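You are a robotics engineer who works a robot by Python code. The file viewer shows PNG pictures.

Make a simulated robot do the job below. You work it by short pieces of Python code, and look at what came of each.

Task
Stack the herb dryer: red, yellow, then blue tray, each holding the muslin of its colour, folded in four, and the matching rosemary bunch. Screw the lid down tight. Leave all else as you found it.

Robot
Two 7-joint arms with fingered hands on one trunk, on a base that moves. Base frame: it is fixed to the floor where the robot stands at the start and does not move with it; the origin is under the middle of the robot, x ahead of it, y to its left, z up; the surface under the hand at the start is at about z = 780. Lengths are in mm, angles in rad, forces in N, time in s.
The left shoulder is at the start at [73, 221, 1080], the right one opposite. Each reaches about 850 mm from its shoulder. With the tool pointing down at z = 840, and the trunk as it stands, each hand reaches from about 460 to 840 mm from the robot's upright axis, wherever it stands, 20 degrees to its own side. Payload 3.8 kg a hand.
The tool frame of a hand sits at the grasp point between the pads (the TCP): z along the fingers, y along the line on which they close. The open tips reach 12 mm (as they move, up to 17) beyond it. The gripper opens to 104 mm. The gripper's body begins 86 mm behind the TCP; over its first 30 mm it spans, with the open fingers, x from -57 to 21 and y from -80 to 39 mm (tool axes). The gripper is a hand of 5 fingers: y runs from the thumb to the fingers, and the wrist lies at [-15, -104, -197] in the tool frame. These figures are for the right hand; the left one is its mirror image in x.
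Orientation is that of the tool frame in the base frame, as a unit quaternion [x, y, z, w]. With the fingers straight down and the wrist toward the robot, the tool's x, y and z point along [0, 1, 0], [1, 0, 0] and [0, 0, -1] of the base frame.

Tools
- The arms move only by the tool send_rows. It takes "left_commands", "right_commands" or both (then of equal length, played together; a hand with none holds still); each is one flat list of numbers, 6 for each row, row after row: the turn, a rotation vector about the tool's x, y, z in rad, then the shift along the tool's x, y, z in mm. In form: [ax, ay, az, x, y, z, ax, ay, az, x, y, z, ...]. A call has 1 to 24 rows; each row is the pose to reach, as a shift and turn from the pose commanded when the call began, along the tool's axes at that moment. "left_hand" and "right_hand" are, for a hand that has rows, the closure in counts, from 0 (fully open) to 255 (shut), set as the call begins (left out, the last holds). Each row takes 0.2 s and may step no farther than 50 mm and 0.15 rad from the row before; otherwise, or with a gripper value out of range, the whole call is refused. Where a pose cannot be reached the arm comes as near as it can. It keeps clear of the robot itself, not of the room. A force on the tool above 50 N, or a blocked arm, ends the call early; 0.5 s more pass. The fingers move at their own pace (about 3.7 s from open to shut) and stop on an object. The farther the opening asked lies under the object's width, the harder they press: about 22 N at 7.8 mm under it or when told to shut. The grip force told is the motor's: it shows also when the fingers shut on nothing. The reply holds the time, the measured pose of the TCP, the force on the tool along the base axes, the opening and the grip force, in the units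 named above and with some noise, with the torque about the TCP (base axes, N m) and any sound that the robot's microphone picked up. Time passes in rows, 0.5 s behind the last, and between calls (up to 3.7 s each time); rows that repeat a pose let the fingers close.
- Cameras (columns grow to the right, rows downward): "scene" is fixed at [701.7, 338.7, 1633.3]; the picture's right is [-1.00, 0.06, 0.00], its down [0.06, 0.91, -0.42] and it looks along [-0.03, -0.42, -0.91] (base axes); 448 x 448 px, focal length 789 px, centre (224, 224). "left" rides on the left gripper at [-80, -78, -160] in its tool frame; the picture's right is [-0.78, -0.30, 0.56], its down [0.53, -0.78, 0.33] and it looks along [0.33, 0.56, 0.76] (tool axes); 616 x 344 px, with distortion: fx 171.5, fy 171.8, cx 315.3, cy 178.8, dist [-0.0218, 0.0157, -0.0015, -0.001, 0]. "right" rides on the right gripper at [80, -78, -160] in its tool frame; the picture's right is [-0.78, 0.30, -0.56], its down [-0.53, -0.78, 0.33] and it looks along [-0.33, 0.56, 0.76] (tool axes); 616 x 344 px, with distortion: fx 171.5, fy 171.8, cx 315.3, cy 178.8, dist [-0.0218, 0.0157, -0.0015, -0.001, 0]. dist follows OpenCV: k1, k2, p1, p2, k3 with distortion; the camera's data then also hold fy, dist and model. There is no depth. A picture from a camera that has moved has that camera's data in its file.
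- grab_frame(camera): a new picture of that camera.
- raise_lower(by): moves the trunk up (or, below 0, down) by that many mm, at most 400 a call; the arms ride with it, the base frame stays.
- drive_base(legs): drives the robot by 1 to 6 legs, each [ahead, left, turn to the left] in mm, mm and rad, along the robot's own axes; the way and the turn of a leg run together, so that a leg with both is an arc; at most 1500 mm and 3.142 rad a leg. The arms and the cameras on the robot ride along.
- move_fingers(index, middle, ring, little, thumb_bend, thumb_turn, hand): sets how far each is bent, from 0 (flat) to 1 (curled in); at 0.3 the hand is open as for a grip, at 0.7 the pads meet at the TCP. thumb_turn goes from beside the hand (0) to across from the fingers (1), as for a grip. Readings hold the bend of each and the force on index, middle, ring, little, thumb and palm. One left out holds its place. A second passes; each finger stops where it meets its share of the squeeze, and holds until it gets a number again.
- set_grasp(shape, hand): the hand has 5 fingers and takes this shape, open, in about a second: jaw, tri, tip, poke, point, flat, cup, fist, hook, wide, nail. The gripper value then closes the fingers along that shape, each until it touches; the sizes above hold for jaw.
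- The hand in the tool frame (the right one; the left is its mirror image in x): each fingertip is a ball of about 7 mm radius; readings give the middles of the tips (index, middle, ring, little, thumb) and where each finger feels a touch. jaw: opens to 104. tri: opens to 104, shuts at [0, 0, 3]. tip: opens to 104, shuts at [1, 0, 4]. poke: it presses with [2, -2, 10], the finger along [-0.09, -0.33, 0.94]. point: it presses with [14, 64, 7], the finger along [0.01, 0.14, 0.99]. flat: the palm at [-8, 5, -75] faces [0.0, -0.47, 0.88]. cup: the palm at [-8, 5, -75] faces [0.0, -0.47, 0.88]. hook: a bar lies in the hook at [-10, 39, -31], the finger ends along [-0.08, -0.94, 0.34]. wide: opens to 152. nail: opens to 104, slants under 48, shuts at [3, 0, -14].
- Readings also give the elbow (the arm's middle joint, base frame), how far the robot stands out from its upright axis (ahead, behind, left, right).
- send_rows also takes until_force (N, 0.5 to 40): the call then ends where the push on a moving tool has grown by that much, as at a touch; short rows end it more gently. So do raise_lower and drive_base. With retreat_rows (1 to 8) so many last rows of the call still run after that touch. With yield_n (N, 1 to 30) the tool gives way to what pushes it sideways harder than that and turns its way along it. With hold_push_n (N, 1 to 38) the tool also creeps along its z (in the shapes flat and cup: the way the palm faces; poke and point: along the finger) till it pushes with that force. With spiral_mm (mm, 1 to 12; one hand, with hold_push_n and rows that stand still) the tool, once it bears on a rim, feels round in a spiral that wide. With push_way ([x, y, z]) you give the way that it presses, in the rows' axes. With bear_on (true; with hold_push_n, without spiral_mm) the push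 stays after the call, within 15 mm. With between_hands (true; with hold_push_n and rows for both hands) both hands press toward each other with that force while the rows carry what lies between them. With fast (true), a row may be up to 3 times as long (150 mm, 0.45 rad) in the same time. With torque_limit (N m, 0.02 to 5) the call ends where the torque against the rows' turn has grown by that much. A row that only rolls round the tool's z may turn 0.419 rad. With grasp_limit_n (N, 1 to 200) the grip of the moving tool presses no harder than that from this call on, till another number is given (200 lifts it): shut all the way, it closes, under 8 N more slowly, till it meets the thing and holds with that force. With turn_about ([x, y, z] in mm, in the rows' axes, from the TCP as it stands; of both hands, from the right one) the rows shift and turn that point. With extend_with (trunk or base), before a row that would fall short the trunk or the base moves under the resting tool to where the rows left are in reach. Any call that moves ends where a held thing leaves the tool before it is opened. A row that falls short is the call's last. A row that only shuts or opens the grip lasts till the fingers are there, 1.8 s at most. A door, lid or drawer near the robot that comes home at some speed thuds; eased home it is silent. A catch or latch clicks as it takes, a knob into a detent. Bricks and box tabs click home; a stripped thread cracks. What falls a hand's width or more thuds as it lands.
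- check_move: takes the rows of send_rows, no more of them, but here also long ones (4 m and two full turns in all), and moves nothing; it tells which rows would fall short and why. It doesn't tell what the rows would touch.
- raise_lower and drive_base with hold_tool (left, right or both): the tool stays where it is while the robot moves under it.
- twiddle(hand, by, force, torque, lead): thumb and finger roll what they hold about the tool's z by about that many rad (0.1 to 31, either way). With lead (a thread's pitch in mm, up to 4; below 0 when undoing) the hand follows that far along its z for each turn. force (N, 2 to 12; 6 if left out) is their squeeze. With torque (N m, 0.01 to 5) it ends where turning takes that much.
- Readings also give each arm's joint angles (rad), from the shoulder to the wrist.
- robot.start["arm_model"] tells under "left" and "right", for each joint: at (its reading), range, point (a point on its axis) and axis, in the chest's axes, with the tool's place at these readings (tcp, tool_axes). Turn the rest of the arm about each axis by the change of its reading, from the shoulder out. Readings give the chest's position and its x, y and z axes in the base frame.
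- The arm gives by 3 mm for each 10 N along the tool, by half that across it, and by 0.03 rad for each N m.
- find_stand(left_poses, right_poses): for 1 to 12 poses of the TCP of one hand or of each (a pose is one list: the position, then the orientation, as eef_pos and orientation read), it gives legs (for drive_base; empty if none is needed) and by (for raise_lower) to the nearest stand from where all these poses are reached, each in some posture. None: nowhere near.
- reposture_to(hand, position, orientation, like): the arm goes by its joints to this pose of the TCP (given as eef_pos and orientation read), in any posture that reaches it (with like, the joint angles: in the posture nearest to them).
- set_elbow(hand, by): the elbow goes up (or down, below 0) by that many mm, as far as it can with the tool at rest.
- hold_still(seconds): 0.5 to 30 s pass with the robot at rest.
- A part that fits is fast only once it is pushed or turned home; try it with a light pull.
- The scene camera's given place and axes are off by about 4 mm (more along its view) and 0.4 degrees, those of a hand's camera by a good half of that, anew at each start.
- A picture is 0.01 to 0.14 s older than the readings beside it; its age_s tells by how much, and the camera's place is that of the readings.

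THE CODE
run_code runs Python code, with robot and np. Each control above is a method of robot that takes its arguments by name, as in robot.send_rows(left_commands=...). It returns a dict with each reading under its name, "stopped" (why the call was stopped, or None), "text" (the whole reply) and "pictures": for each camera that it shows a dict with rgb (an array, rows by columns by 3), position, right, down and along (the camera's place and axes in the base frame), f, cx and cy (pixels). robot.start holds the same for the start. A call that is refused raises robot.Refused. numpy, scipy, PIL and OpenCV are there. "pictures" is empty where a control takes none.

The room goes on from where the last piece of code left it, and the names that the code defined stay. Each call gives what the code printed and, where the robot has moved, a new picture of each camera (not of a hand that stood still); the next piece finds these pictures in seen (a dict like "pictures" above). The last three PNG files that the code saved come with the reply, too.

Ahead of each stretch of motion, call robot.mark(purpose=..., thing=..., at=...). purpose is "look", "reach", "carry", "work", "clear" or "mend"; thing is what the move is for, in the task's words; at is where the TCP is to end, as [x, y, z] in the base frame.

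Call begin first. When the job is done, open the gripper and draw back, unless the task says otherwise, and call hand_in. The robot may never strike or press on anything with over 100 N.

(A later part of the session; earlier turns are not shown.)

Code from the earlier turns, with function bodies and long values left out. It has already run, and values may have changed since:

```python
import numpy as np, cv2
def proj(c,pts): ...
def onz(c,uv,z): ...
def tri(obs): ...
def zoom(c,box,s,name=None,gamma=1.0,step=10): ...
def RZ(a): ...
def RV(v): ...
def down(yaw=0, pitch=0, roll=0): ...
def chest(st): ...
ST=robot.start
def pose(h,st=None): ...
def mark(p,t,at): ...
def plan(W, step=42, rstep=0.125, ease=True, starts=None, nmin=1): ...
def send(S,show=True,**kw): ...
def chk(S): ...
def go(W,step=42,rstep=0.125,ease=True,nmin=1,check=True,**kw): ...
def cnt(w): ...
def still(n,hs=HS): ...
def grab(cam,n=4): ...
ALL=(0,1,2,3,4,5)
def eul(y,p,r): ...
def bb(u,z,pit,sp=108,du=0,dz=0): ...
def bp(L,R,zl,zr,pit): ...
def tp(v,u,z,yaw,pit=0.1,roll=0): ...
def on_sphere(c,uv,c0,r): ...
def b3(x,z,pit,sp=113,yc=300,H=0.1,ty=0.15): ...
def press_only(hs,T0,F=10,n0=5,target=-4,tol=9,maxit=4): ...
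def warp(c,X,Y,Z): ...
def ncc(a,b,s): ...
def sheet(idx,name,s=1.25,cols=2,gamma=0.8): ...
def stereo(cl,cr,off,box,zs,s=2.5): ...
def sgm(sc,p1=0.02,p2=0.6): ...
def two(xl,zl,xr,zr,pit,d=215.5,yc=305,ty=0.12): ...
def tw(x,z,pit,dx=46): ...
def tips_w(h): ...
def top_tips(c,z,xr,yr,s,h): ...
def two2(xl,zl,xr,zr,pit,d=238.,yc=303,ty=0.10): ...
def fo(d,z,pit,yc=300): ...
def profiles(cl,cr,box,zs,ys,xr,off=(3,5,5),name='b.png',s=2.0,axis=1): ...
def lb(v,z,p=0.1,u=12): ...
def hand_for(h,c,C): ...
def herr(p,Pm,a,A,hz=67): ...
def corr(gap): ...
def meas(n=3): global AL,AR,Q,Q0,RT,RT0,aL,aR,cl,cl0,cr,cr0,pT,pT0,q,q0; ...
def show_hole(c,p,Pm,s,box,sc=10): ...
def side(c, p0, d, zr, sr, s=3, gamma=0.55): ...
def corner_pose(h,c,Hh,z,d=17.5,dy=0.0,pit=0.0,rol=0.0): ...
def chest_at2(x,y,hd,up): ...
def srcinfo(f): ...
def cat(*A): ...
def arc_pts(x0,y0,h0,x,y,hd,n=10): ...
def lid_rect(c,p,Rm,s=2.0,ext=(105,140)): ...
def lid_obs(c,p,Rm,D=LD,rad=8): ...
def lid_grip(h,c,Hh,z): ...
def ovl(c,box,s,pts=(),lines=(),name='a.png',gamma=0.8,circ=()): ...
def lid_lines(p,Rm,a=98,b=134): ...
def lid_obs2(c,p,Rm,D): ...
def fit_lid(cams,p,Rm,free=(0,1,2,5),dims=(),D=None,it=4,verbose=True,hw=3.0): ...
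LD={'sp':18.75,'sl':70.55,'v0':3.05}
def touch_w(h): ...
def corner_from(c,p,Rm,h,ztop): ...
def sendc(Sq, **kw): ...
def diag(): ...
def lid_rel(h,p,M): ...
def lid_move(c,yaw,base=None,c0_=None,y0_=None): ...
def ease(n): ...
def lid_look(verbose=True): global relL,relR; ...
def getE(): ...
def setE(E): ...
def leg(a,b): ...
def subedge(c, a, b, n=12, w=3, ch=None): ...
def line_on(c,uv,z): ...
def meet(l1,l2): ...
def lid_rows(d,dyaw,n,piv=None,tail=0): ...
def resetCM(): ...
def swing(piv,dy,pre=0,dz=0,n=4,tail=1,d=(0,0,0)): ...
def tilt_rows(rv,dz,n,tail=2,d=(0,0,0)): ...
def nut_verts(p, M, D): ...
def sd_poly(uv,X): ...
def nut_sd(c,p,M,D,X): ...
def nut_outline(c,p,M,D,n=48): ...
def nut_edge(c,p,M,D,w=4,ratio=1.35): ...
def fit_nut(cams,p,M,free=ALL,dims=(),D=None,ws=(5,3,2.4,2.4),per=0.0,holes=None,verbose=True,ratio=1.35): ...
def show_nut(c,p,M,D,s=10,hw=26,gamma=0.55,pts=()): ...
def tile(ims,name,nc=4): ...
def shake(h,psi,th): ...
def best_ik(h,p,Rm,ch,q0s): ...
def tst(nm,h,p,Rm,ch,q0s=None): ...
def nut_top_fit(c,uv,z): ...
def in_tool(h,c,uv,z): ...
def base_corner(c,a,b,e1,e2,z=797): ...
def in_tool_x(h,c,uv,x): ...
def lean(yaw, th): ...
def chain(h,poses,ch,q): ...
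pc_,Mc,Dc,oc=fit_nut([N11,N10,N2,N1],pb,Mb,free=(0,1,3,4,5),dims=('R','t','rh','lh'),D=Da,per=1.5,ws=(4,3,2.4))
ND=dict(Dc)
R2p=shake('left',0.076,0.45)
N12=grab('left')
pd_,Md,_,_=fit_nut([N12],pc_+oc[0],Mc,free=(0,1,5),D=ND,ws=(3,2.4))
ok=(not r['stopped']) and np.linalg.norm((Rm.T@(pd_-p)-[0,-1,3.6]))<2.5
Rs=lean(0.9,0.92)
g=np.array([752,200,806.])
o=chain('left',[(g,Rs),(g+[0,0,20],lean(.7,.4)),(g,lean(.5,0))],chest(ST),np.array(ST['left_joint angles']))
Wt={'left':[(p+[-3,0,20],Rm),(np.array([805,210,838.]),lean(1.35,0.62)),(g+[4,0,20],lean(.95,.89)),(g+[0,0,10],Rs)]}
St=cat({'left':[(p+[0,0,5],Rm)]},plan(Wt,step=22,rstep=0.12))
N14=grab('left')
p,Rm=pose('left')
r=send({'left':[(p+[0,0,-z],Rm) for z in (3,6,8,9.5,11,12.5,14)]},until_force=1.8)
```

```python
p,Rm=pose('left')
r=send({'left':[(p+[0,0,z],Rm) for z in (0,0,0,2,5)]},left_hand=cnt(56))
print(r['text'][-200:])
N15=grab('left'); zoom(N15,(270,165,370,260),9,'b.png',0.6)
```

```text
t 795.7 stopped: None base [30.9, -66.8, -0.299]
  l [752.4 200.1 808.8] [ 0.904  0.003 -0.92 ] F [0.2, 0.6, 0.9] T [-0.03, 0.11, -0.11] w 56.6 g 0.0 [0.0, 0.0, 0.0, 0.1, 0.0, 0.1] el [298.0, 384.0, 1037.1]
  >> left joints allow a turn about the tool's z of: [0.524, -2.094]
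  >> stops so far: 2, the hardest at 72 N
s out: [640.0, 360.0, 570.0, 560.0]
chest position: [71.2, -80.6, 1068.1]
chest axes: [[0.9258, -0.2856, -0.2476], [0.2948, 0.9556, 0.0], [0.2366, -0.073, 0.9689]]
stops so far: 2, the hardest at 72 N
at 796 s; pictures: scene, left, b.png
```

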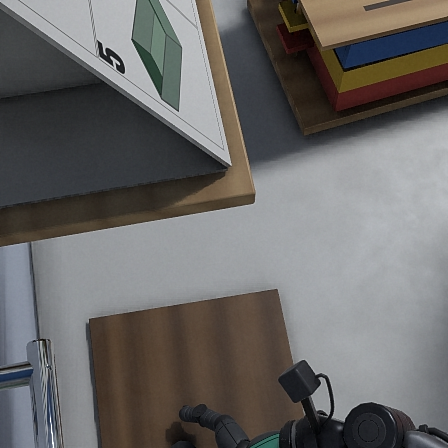

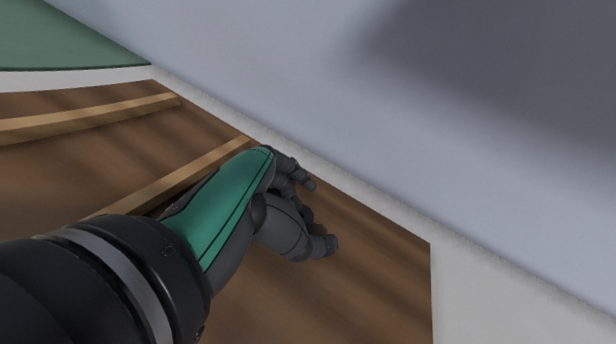

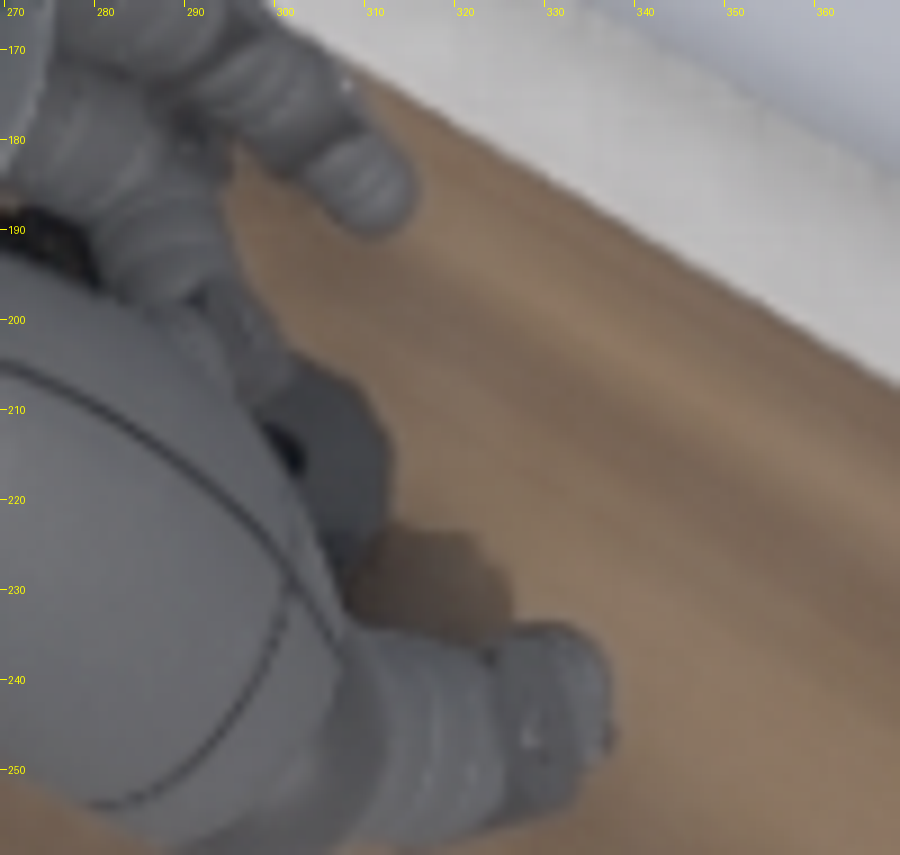

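```python
q=onz(N15,(299.8,215.5),803.5); print(q.round(1), onz(N15,(313,215),803.5).round(1))
mark('reach','second lid nut',[q[0],q[1],801.5])
p,Rm=pose('left'); Rg=down(0.55); g=np.array([q[0],q[1],801.5])+Rg[:,1]*1.5
Wt={'left':[(np.array([(p[0]+q[0])/2,(p[1]+q[1])/2,815.]),lean(0.75,0.5)),(g+[0,0,8],lean(0.6,0.12)),(g,Rg)]}
r=go(Wt,step=12,rstep=0.12)
N16=grab('left'); print(ST['left_finger forces'])
ovl(N16,(280,170,360,250),10,circ=[(t,7) for t in tips_w('left')[[0,4]]],pts=[q],name='a.png',gamma=0.6)
```

```text
[735.7 212.4 803.5] [746.6 201.6 803.5]
check: every row is in reach
t 798.1 stopped: None base [30.9, -66.8, -0.299]
  l [736.8 212.5 802. ] [ 0.547 -0.007 -0.004] F [0.3, 1.0, 0.7] T [-0.15, 0.09, -0.08] w 56.6 g 0.0 [0.0, 0.1, 0.0, 0.0, 0.0, 0.1] el [358.9, 343.0, 1022.1]
  >> left joints allow a turn about the tool's z of: [2.094, -1.745]
  >> stops so far: 2, the hardest at 72 N
[0.0, 0.1, 0.0, 0.0, 0.0, 0.1]
at 798 s; pictures: scene, left, a.png
```

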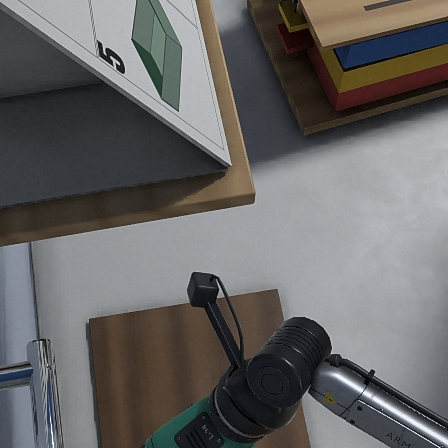

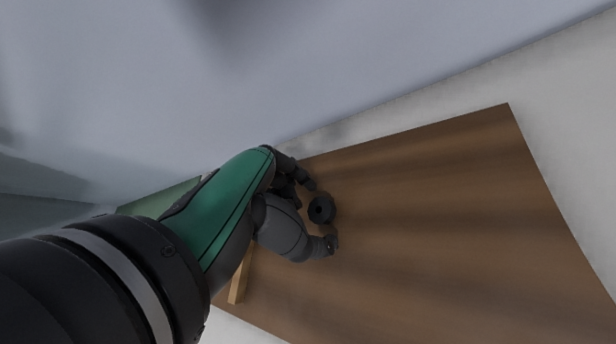

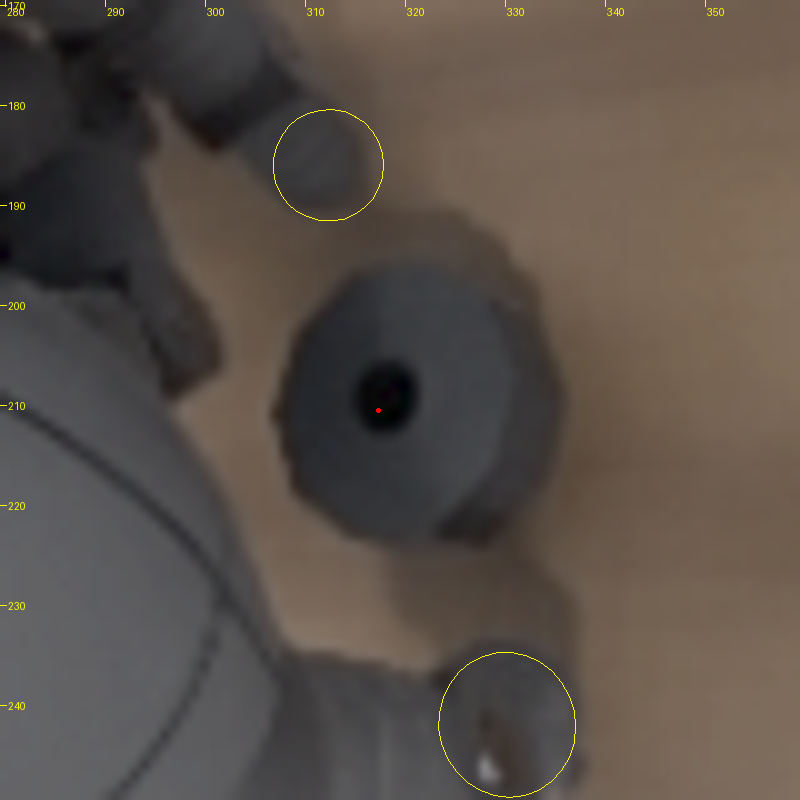

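```python
q2,e_=tri([(N15,(299.8,215.5)),(N16,(318.1,209.1))]); print(q2,e_)
p,Rm=pose('left'); print((Rm.T@(q2-p)).round(1),in_tool('left',N16,(318.1,209.1),-1.5).round(1))
t=in_tool('left',N16,(318.1,209.1),-1.0)
g=p+Rm@np.array([t[0]-0.2,t[1]+1.5,0.8]); print(g)
r=send({'left':[(g,Rm)]*4},left_hand=255,grasp_limit_n=9); print(ST['left_fingertips'],ST['left_touch'])
N17=grab('left'); ovl(N17,(280,170,360,250),10,name='a.png',gamma=0.6,pts=touch_w('left'))
```

```text
[737.5 213.  801. ] [0.4 0.4]
[0.1 0.9 1. ] [-1.   0.  -1.5]
[738.84469733 212.59110452 801.1913277 ]
t 799.3 stopped: None base [30.9, -66.8, -0.299]
  l [739.3 213.7 801.4] [ 0.549 -0.001  0.002] F [0.7, 0.9, 1.6] T [-0.14, 0.12, -0.07] w 24.3 g 3.7 [1.8, 0.1, 0.0, 0.0, 1.6, 0.0] el [361.1, 342.0, 1021.3]
  >> left joints allow a turn about the tool's z of: [2.094, -1.571]
  >> stops so far: 2, the hardest at 72 N
[[0.7, 18.8, 5.3], [9.0, -3.6, -47.5], [25.2, -7.2, -55.4], [36.8, -7.7, -62.7], [0.0, -25.4, 3.4]] [[-1.7, 13.2, 4.9], None, None, None, [0.5, -18.6, 2.9]]
at 799 s; pictures: scene, left, a.png
```

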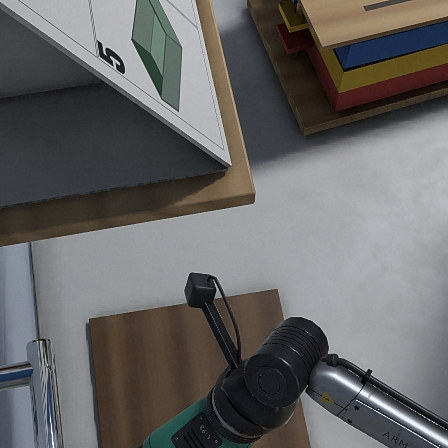

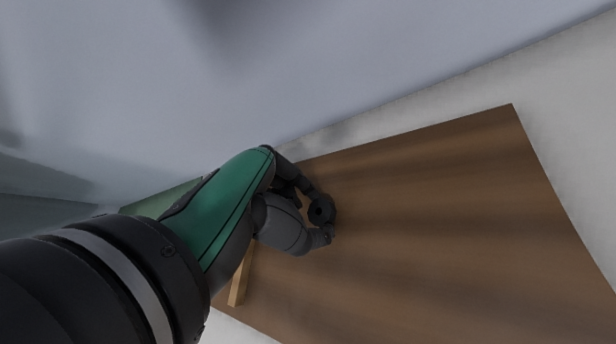

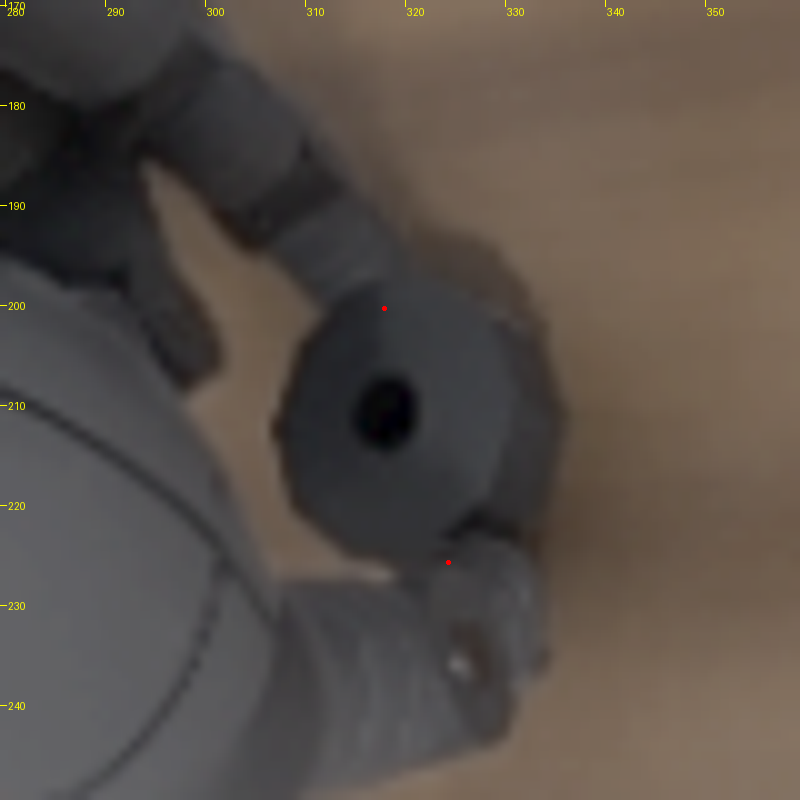

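```python
r=send(still(1,('left',))); print(ST['left_fingertips'],ST['left_touch'])
N18=grab('left')
p,Rm=pose('left'); pr,Rr=pose('right'); RF=down(-0.8); RP=down(0.2,0.25)
Wt={'left':[(p+[0,0,22],Rm),(np.array([680,90,905.]),down(0.2)),(np.array([610,-130,985.]),down(-0.4)),(np.array([576,-268,992.]),down(-0.77)),(np.array([572.5,-287.5,986.]),RF)],
    'right':[(pr+[0,2,0],Rr),(np.array([457,-500,1002.]),down(-0.35,.05)),(np.array([462,-440,992.]),down(-0.1,.15)),(np.array([468,-385,978.]),down(0.16,.24)),(np.array([470,-372,968.]),RP)]}
St=plan(Wt,step=38); St=cat({'left':[(p+[0,0,5],Rm)],'right':[(pr,Rr)]},St)
for a in St['left']: print(a[0].round(),end=' ')
print(chk(St)); tst('rp','right',(470,-372,945),RP,chest(ST))
zoom(N18,(280,170,360,250),10,'a.png',0.6)
```

```text
t 800.0 stopped: None base [30.9, -66.8, -0.299]
  l [739.2 213.6 801.2] [ 0.549 -0.001  0.002] F [0.5, 0.9, 0.6] T [-0.14, 0.09, -0.07] w 24.9 g 9.2 [8.2, 0.0, 0.1, 0.0, 8.3, 0.1] el [361.1, 342.0, 1021.3]
  >> left joints allow a turn about the tool's z of: [2.094, -1.571]
  >> stops so far: 2, the hardest at 72 N
[[0.3, 17.1, 4.1], [7.8, -2.9, -51.4], [25.3, -7.2, -60.3], [35.2, -8.0, -65.7], [-0.1, -24.0, 2.8]] [[-1.2, 11.8, 4.6], None, None, None, [2.1, -19.3, 2.9]]
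[739. 214. 806.] [739. 214. 822.] [731. 197. 852.] [716. 168. 871.] [701. 137. 885.] [686. 106. 898.] [674.  74. 913.] [662.  42. 929.] [651.  10. 944.] [641. -23. 958.] [631. -57. 970.] [621. -92. 979.] [ 611. -127.  985.] [ 601. -163.  988.] [ 592. -199.  990.] [ 583. -235.  991.] [ 575. -272.  992.] [ 572. -288.  986.] check: every row is in reach
True
rp [ 470 -372  945] d 310 ('margin 0.21', array([ 1.36,  1.28, -0.9 ,  2.3 ,  1.18, -1.03,  0.55]))
at 800 s; pictures: scene, a.png
```

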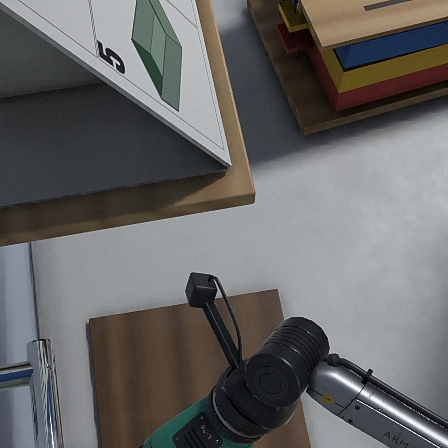

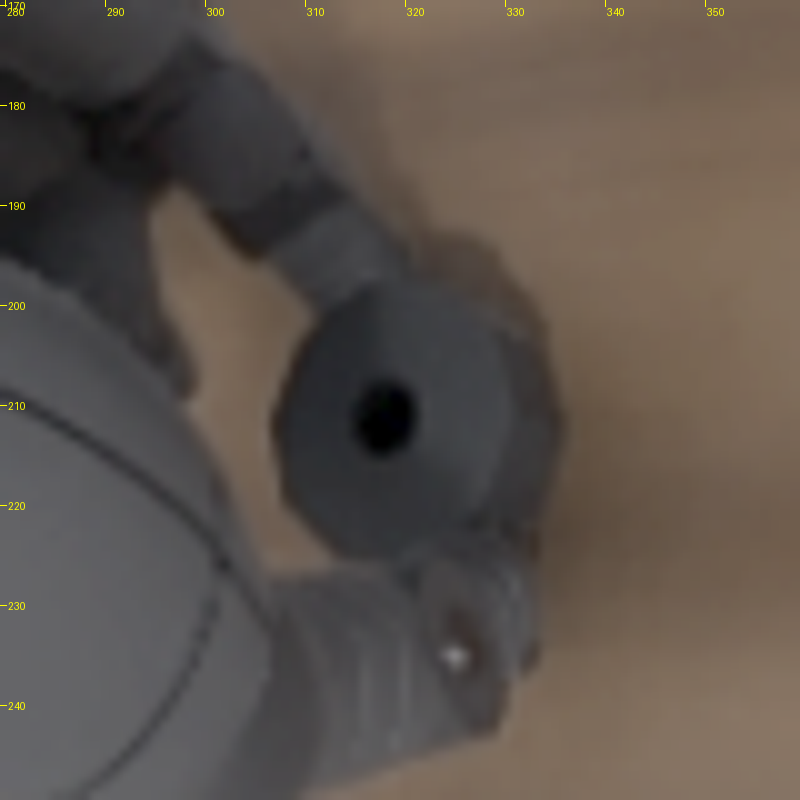

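```python
mark('carry','second lid nut',[572,-287,952])
RP=down(0.2,0.08)
Wt['right']=[(pr+[0,2,0],Rr),(np.array([457,-500,1002.]),down(-0.35,.02)),(np.array([464,-440,992.]),down(-0.1,.05)),(np.array([472,-385,978.]),down(0.16,.075)),(np.array([475,-372,968.]),RP)]
St=plan(Wt,step=38); St=cat({'left':[(p+[0,0,5],Rm)],'right':[(pr,Rr)]},St)
if chk(St): r=send(St,right_hand=cnt(26))
N19=grab('left'); R20=grab('right'); print(ST['left_fingertips'],ST['left_touch'])
zoom(N19,(280,170,380,260),9,'a.png',0.6)
LD['holes']=0
f_=fit_lid([R20],(459,-315,947),RZ(-1.32)@RV([0.04,0,0]),free=ALL)
```

```text
check: every row is in reach
t 805.3 stopped: None base [30.9, -66.8, -0.299]
  l [ 570.6 -287.2  987.4] [-0.804  0.004 -0.001] F [0.6, 1.1, 0.7] T [-0.09, 0.11, -0.1] w 24.0 g 9.6 [7.6, 0.0, 0.1, 0.0, 7.6, 0.0] el [466.1, 103.9, 1067.0]
  r [ 475.  -373.   968.4] [0.203 0.08  0.003] F [-0.1, -0.5, 0.1] T [0.05, -0.02, 0.04] w 24.6 g 0.1 [0.1, 0.0, 0.0, 0.1, 0.0, 0.0] el [115.0, -585.0, 1021.0]
  >> left joints allow a turn about the tool's z of: [1.745, -1.92]
  >> right joints allow a turn about the tool's z of: [1.92, -3.316]
  >> stops so far: 2, the hardest at 72 N
[[-0.8, 17.1, 4.9], [8.2, -1.9, -58.7], [24.8, -3.6, -64.8], [37.4, -5.9, -69.4], [-1.5, -23.0, 3.0]] [[-2.4, 12.9, 3.8], None, None, None, [0.4, -17.3, 3.5]]
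lid [ 458.2 -316.3  945.2] [-1.3144 -0.0038  0.0513] n 62 holes 0 mad 0.05 {'sp': 18.75, 'sl': 70.55, 'v0': 3.05, 'holes': 0.0}
at 805 s; pictures: scene, right, left, a.png
```

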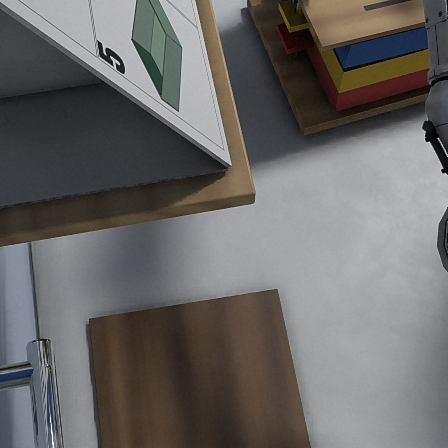

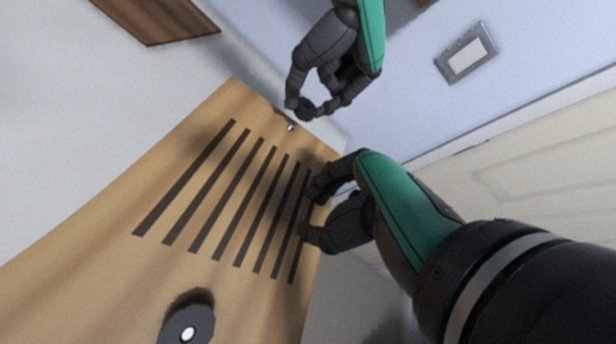

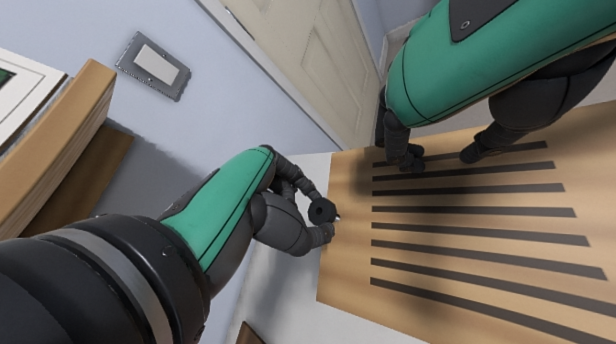

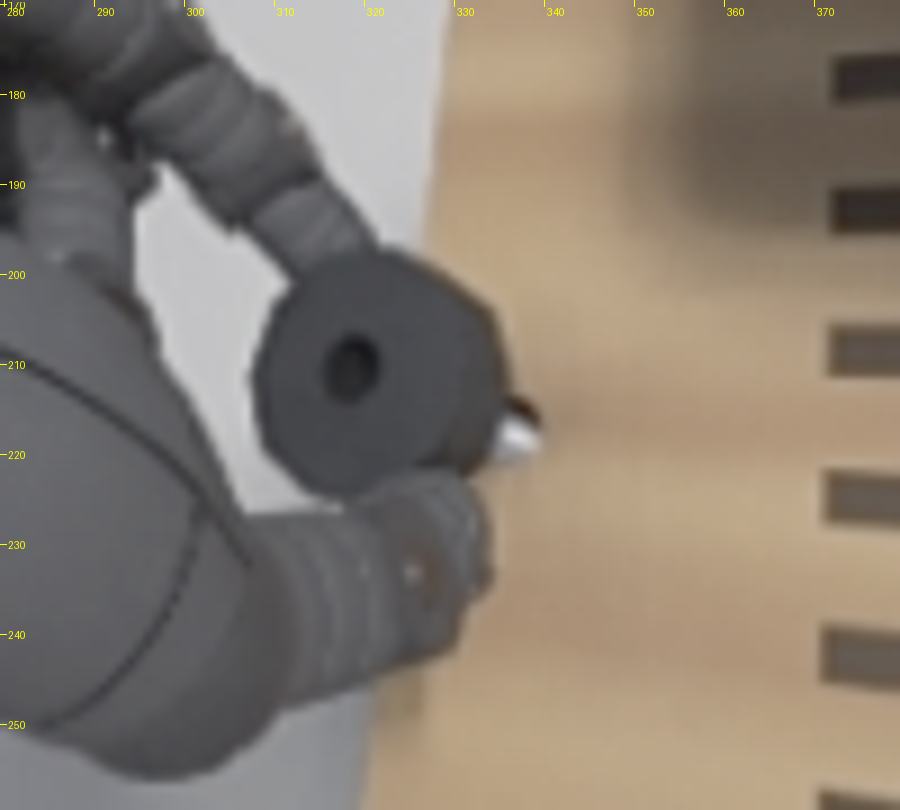

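```python
mark('work','lid',[475,-373,944])
pr,Rr=pose('right')
r=send({'right':[(pr+[0,0,z-pr[2]],Rr) for z in (962,955,951,948,946,944.5,943.5,943.5,943.5)]})
R21=grab('right'); N20=grab('left'); SC9=grab('scene')
f_=fit_lid([R21],f_[0]-[0,0,4],RZ(-1.316)@RV([0.015,0,0]),free=ALL)
g_=fit_lid([N20],(457,-316,939),RZ(-1.316),free=ALL)
zoom(SC9,(235,0,448,150),5,'b.png',0.7); zoom(N20,(300,190,360,240),14,'a.png',0.6); zoom(R21,(260,80,340,160),10,'c.png',0.6)
```

```text
t 807.6 stopped: None base [30.9, -66.8, -0.299]
  r [ 473.7 -372.2  952.1] [0.203 0.081 0.002] F [-1.4, -0.9, 17.8] T [0.01, 0.39, 0.04] w 25.5 g 0.0 [0.0, 0.0, 0.0, 0.0, 17.6, 0.0] el [110.0, -586.0, 1016.0]
  >> right joints allow a turn about the tool's z of: [1.92, -3.316]
  >> stops so far: 2, the hardest at 72 N
lid [ 458.5 -316.1  942.8] [-1.313  -0.0028  0.0325] n 59 holes 0 mad 0.07 {'sp': 18.75, 'sl': 70.55, 'v0': 3.05, 'holes': 0.0} 
lid [ 456.8 -316.4  942.4] [-1.3128 -0.0164  0.0129] n 53 holes 0 mad 0.08 {'sp': 18.75, 'sl': 70.55, 'v0': 3.05, 'holes': 0.0}
at 808 s; pictures: scene, right, b.png, a.png, c.png
```

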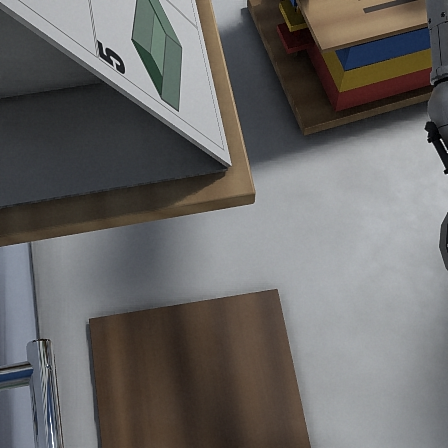

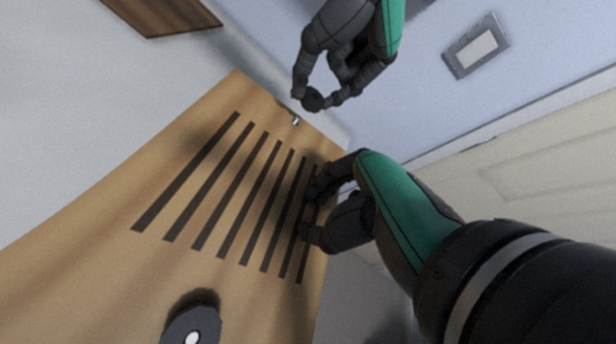

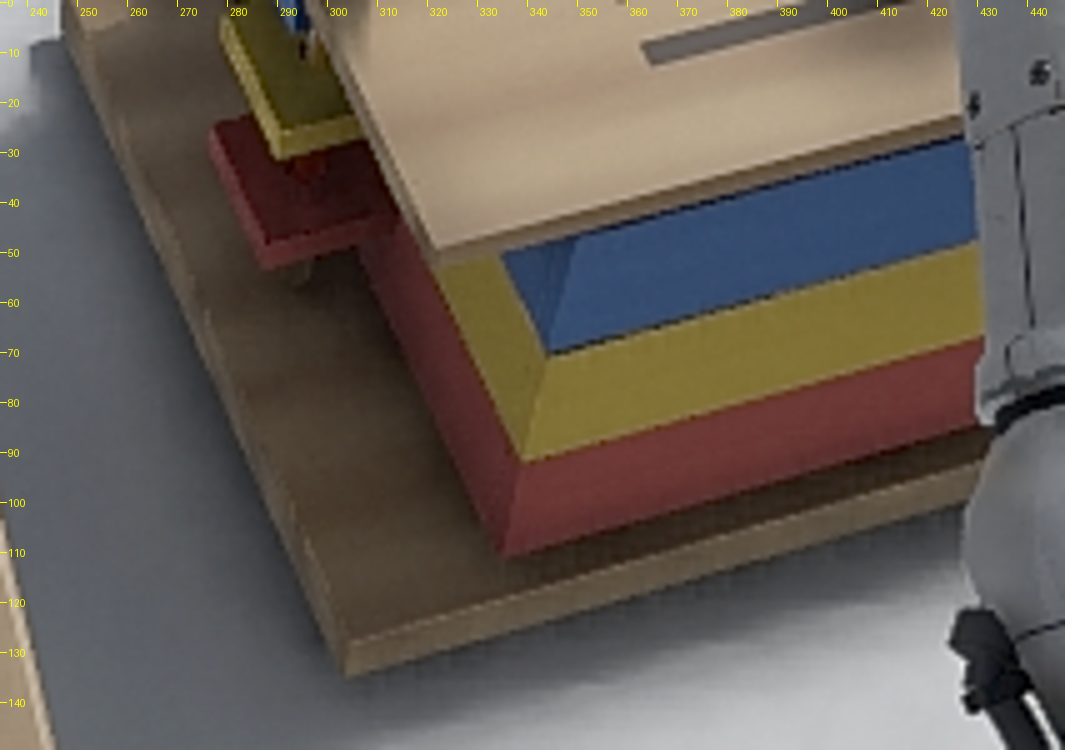

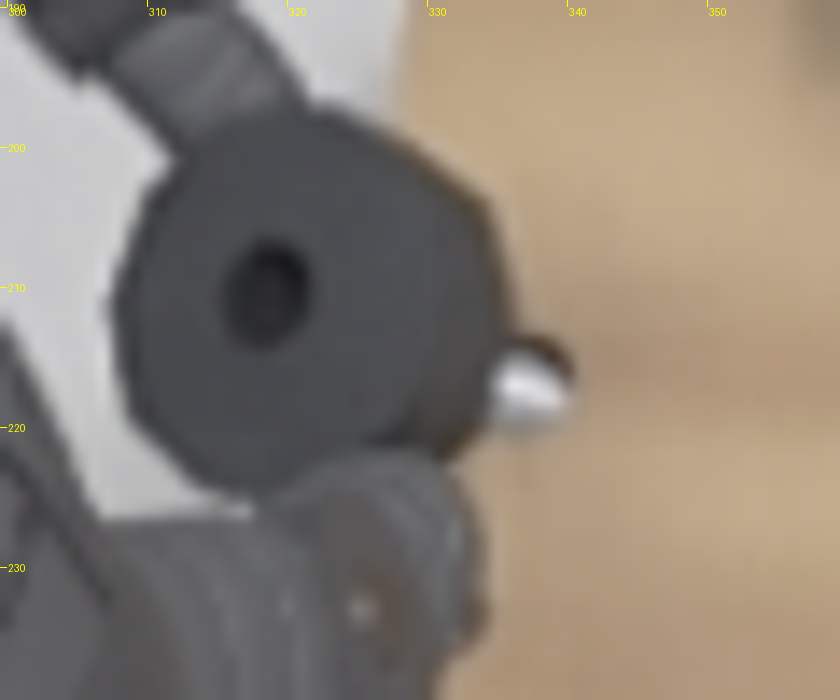

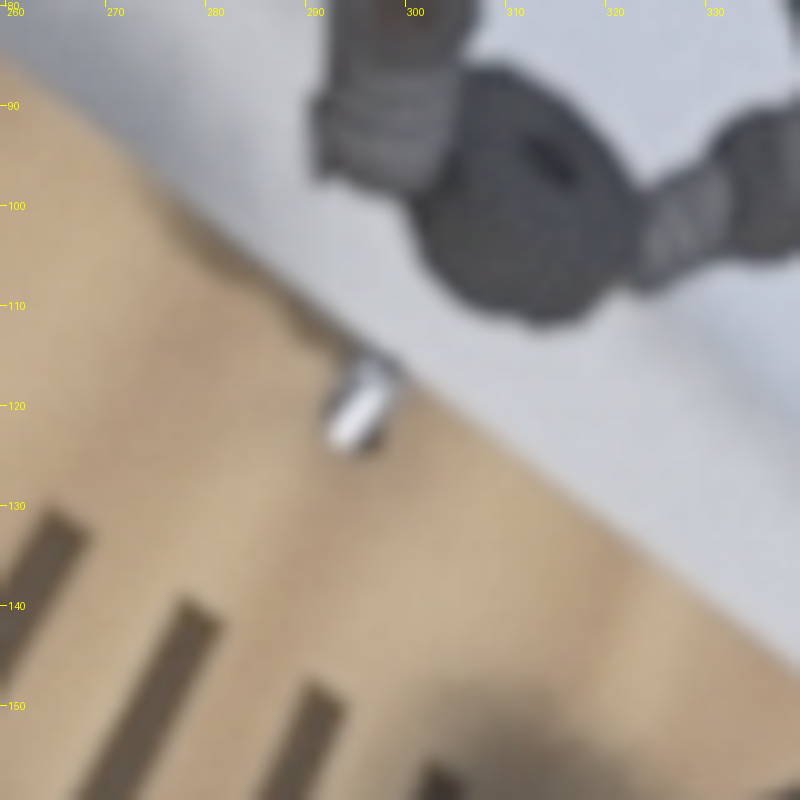

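```python
for z in (-3,-2,-1,0): print(in_tool('left',N20,(318.5,210.3),z).round(1))
hf=g_[0]+116*g_[1][:,1]; print('fit hole',hf.round(1),proj(N20,hf[None]))
for z in (934,936,938): print('hole',onz(N20,(337.2,216.7),z).round(1),'stud base',onz(N20,(337.0,217.6),z).round(1))
p,Rm=pose('left',N20['st']); na=p+Rm@in_tool('left',N20,(318.5,210.3),-1.5); print('nut top',na.round(1))
# right camera: same-frame comparison
dz=na[2]-947
for zt in (950,953):
    print('R stud tip',onz(R21,(297.2,116.6),zt).round(1),'R nut top',onz(R21,(314.5,95.5),zt+dz).round(1))
zoom(R21,(285,80,335,130),16,'c.png',0.6,5)
```

```text
[-3.1 -1.  -3. ]
[-2.6 -0.6 -2. ]
[-2.1 -0.1 -1. ]
[-1.6  0.4  0. ]
fit hole [ 568.9 -286.8  943.9] [[336.21809593 217.30244088]]
hole [ 573.2 -288.1  934. ] stud base [ 573.1 -286.8  934. ]
hole [ 572.1 -288.   936. ] stud base [ 572.  -286.8  936. ]
hole [ 571. -288.  938.] stud base [ 570.9 -286.8  938. ]
nut top [ 567.2 -287.5  989.9]
R stud tip [ 578.2 -283.6  950. ] R nut top [ 576.7 -284.9  992.9]
R stud tip [ 574.2 -284.2  953. ] R nut top [ 571.2 -285.6  995.9]
at 808 s; pictures: c.png
```

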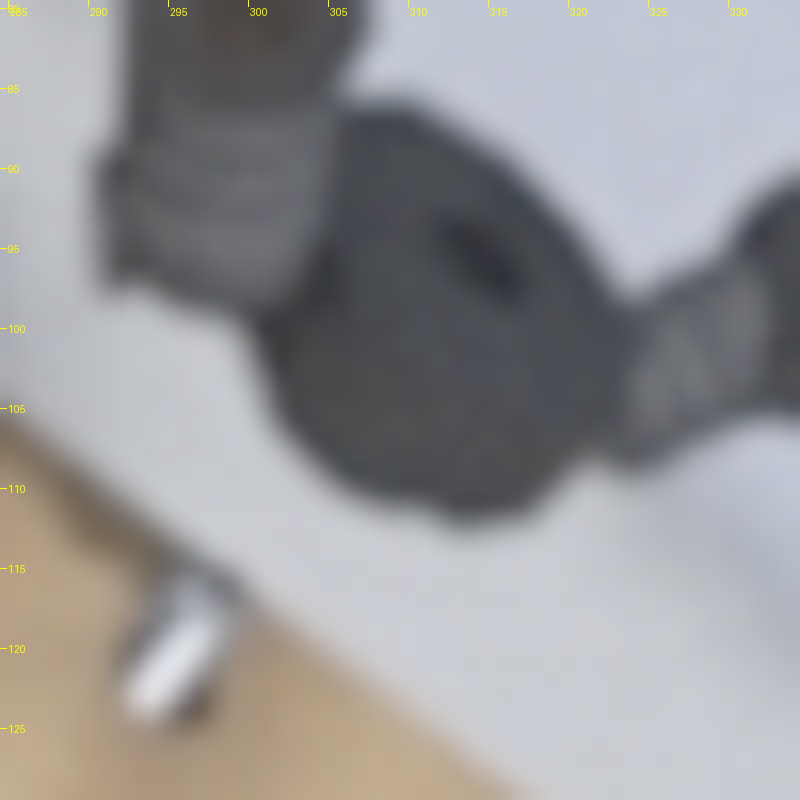

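```python
mark('carry','second lid nut',[576,-286,953])
p,Rm=pose('left'); d=np.array([5.2,1.0,0])
Sq={'left':[(p+d*min(1,(k+1)/3)+[0,0,z-p[2]],Rm) for k,z in enumerate([983,977,972,969,967,965,963,961,959,957,955.5,954,952.5,951,950])]}
r=send(Sq,until_force=2.5)
N21=grab('left'); R22=grab('right'); print(ST['left_fingertips'],ST['left_touch'],ST['right_wrist_force'])
zoom(N21,(295,185,355,240),14,'a.png',0.6); zoom(R22,(265,85,335,145),12,'c.png',0.6,5)
```

```text
t 810.2 stopped: stopped in row 10 (left hand): the force on the tool changed by as much as was asked; the commanded pose now lies on the row's line, as far along as the tool got base [31.0, -66.8, -0.299]
  l [ 575.6 -285.2  961.3] [-0.804  0.004 -0.001] F [0.8, 0.3, 0.8] T [-0.02, 0.11, -0.08] w 23.6 g 9.0 [8.7, 0.0, 0.0, 0.0, 8.4, 0.0] el [466.9, 110.0, 1052.0]
  >> left joints allow a turn about the tool's z of: [1.745, -1.92]
  >> stops so far: 2, the hardest at 72 N
  >> stopped in row 10 (left hand): the force on the tool changed by as much as was asked; the commanded pose now lies on the row's line, as far along as the tool got
[[0.2, 16.8, 3.9], [8.2, -1.9, -58.7], [24.8, -3.6, -64.8], [37.4, -5.9, -69.4], [-0.5, -22.7, 3.0]] [[-1.6, 13.0, 4.2], None, None, None, [1.8, -18.1, 3.1]] [0.6, 0.0, 3.2]
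at 810 s; pictures: scene, left, a.png, c.png
```

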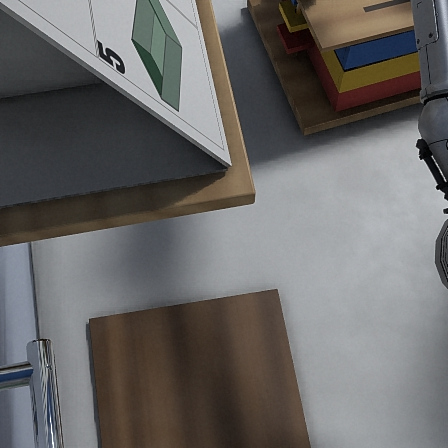

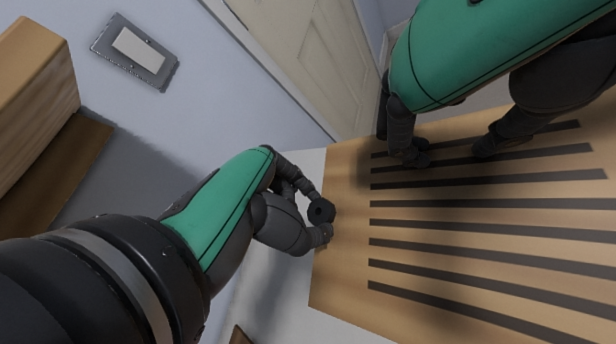

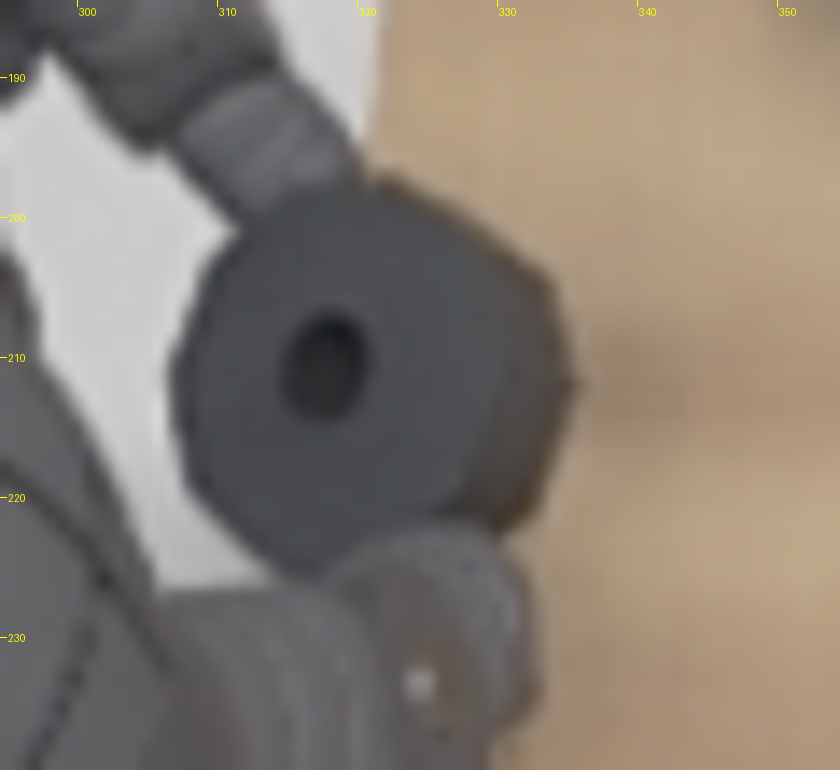

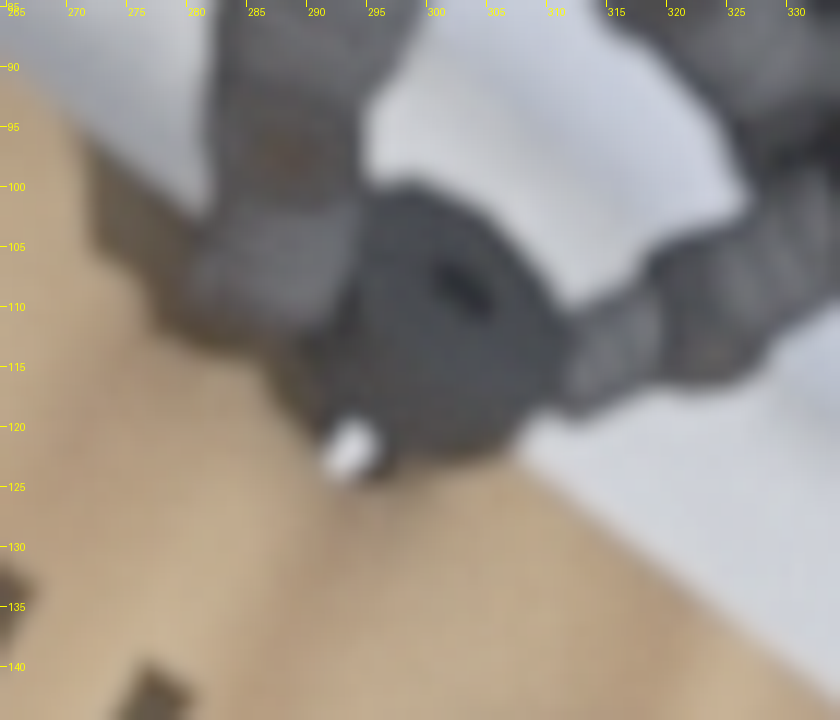

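```python
for zt in (950,952,954):
    a=onz(R21,(297.2,116.6),zt); b=onz(R22,(303.2,108.2),zt+18.5); print(zt,a.round(1),b.round(1),(b-a).round(1))
for zt in (940,):
    print('stud base',onz(R21,(293.7,122.6),zt).round(1),onz(R22,(293.1,122.6),zt).round(1))
p,Rm=pose('left',N21['st'])
for z in (-1,-2.5,-4): print('left nut',(p+Rm@in_tool('left',N21,(317.7,210.7),z)).round(1))
g2=fit_lid([N21],g_[0],g_[1],free=ALL); hf2=g2[0]+116*g2[1][:,1]; print(hf2.round(1),hf.round(1))
o=np.array(N21['position']); 
for k in (7,8,9): print('hole true',(o+(hf2-o)*(1+k/(o[2]-hf2[2]))).round(1))
print(tri([(R22,(303.2,108.2)),(N21,(317.7,210.7))]),tri([(R21,(314.5,95.5)),(N20,(318.5,210.3))]))
print(pose('right')[0])
```

```text
950 [ 578.2 -283.6  950. ] [ 580.1 -283.7  968.5] [ 1.9 -0.  18.5]
952 [ 575.5 -284.   952. ] [ 577.1 -284.1  970.5] [ 1.5 -0.1 18.5]
954 [ 572.8 -284.4  954. ] [ 574.  -284.5  972.5] [ 1.2 -0.1 18.5]
stud base [ 575.4 -285.3  940. ] [ 578.2 -285.   940. ]
left nut [ 575.5 -285.6  962.3]
left nut [ 574.4 -285.6  963.8]
left nut [ 573.3 -285.6  965.3]
lid [ 456.7 -316.4  942.8] [-1.3131 -0.0023  0.0241] n 47 holes 0 mad 0.07 {'sp': 18.75, 'sl': 70.55, 'v0': 3.05, 'holes': 0.0} 
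[ 568.8 -286.9  945.6] [ 568.9 -286.8  943.9]
hole true [ 573.1 -286.9  938.6]
hole true [ 573.7 -287.   937.6]
hole true [ 574.3 -287.   936.6]
(array([ 563.3, -285.8,  979.5]), array([0.2, 0.2])) (array([ 557.9, -287.4, 1003. ]), array([0., 0.]))
[ 475.8 -372.7  953.6]
at 810 s; pictures: none, as the robot has not moved
```

```python
pr,Rr=pose('right'); RP2=down(0.2,-0.04)
r=send({'right':[(pr+[0,0,-z],down(0.2,0.08-0.12*t)) for z,t in ((1,.4),(3,.8),(5,1),(7,1),(8,1),(8,1))]})
p,Rm=pose('left'); d=np.array([-1.7,-0.6,0])
r=send({'left':[(p+d*t,Rm) for t in (.5,1,1,1,1,1,1,1,1,1)]},hold_push_n=3)
N22=grab('left'); R23=grab('right'); print(ST['left_fingertips'],ST['left_touch'],ST['right_wrist_force'],ST['right_finger forces'])
zoom(N22,(295,185,355,240),14,'a.png',0.6); zoom(R23,(255,75,335,155),10,'c.png',0.6,5)
```

```text
t 811.7 stopped: None base [31.0, -66.8, -0.299]
  r [ 476.8 -372.3  950.7] [ 0.2   -0.017  0.002] F [1.4, -0.4, 14.1] T [0.08, -0.36, -0.04] w 25.9 g 0.1 [11.6, 2.7, 0.0, 0.0, 0.1, 0.0] el [134.0, -578.9, 1015.9]
  >> right joints allow a turn about the tool's z of: [1.745, -3.142]
  >> stops so far: 2, the hardest at 72 N
t 814.2 stopped: None base [30.9, -66.8, -0.299]
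  l [ 573.3 -285.9  961.3] [-0.804  0.006 -0.   ] F [2.3, -0.1, 2.7] T [-0.12, 0.01, -0.09] w 24.1 g 9.5 [9.6, 0.0, 0.0, 0.0, 7.3, 0.0] el [466.9, 109.1, 1051.8]
  >> left joints allow a turn about the tool's z of: [1.745, -1.92]
  >> stops so far: 2, the hardest at 72 N
[[0.3, 17.9, 3.9], [8.2, -1.9, -58.7], [24.8, -3.6, -64.8], [37.4, -5.9, -69.4], [-0.5, -22.7, 3.0]] [[-0.4, 14.6, 4.2], None, None, None, [1.6, -16.3, 2.6]] [0.0, -2.1, 15.5] [12.6, 2.6, 0.1, 0.0, 0.0, 0.0]
at 814 s; pictures: scene, right, a.png, c.png
```

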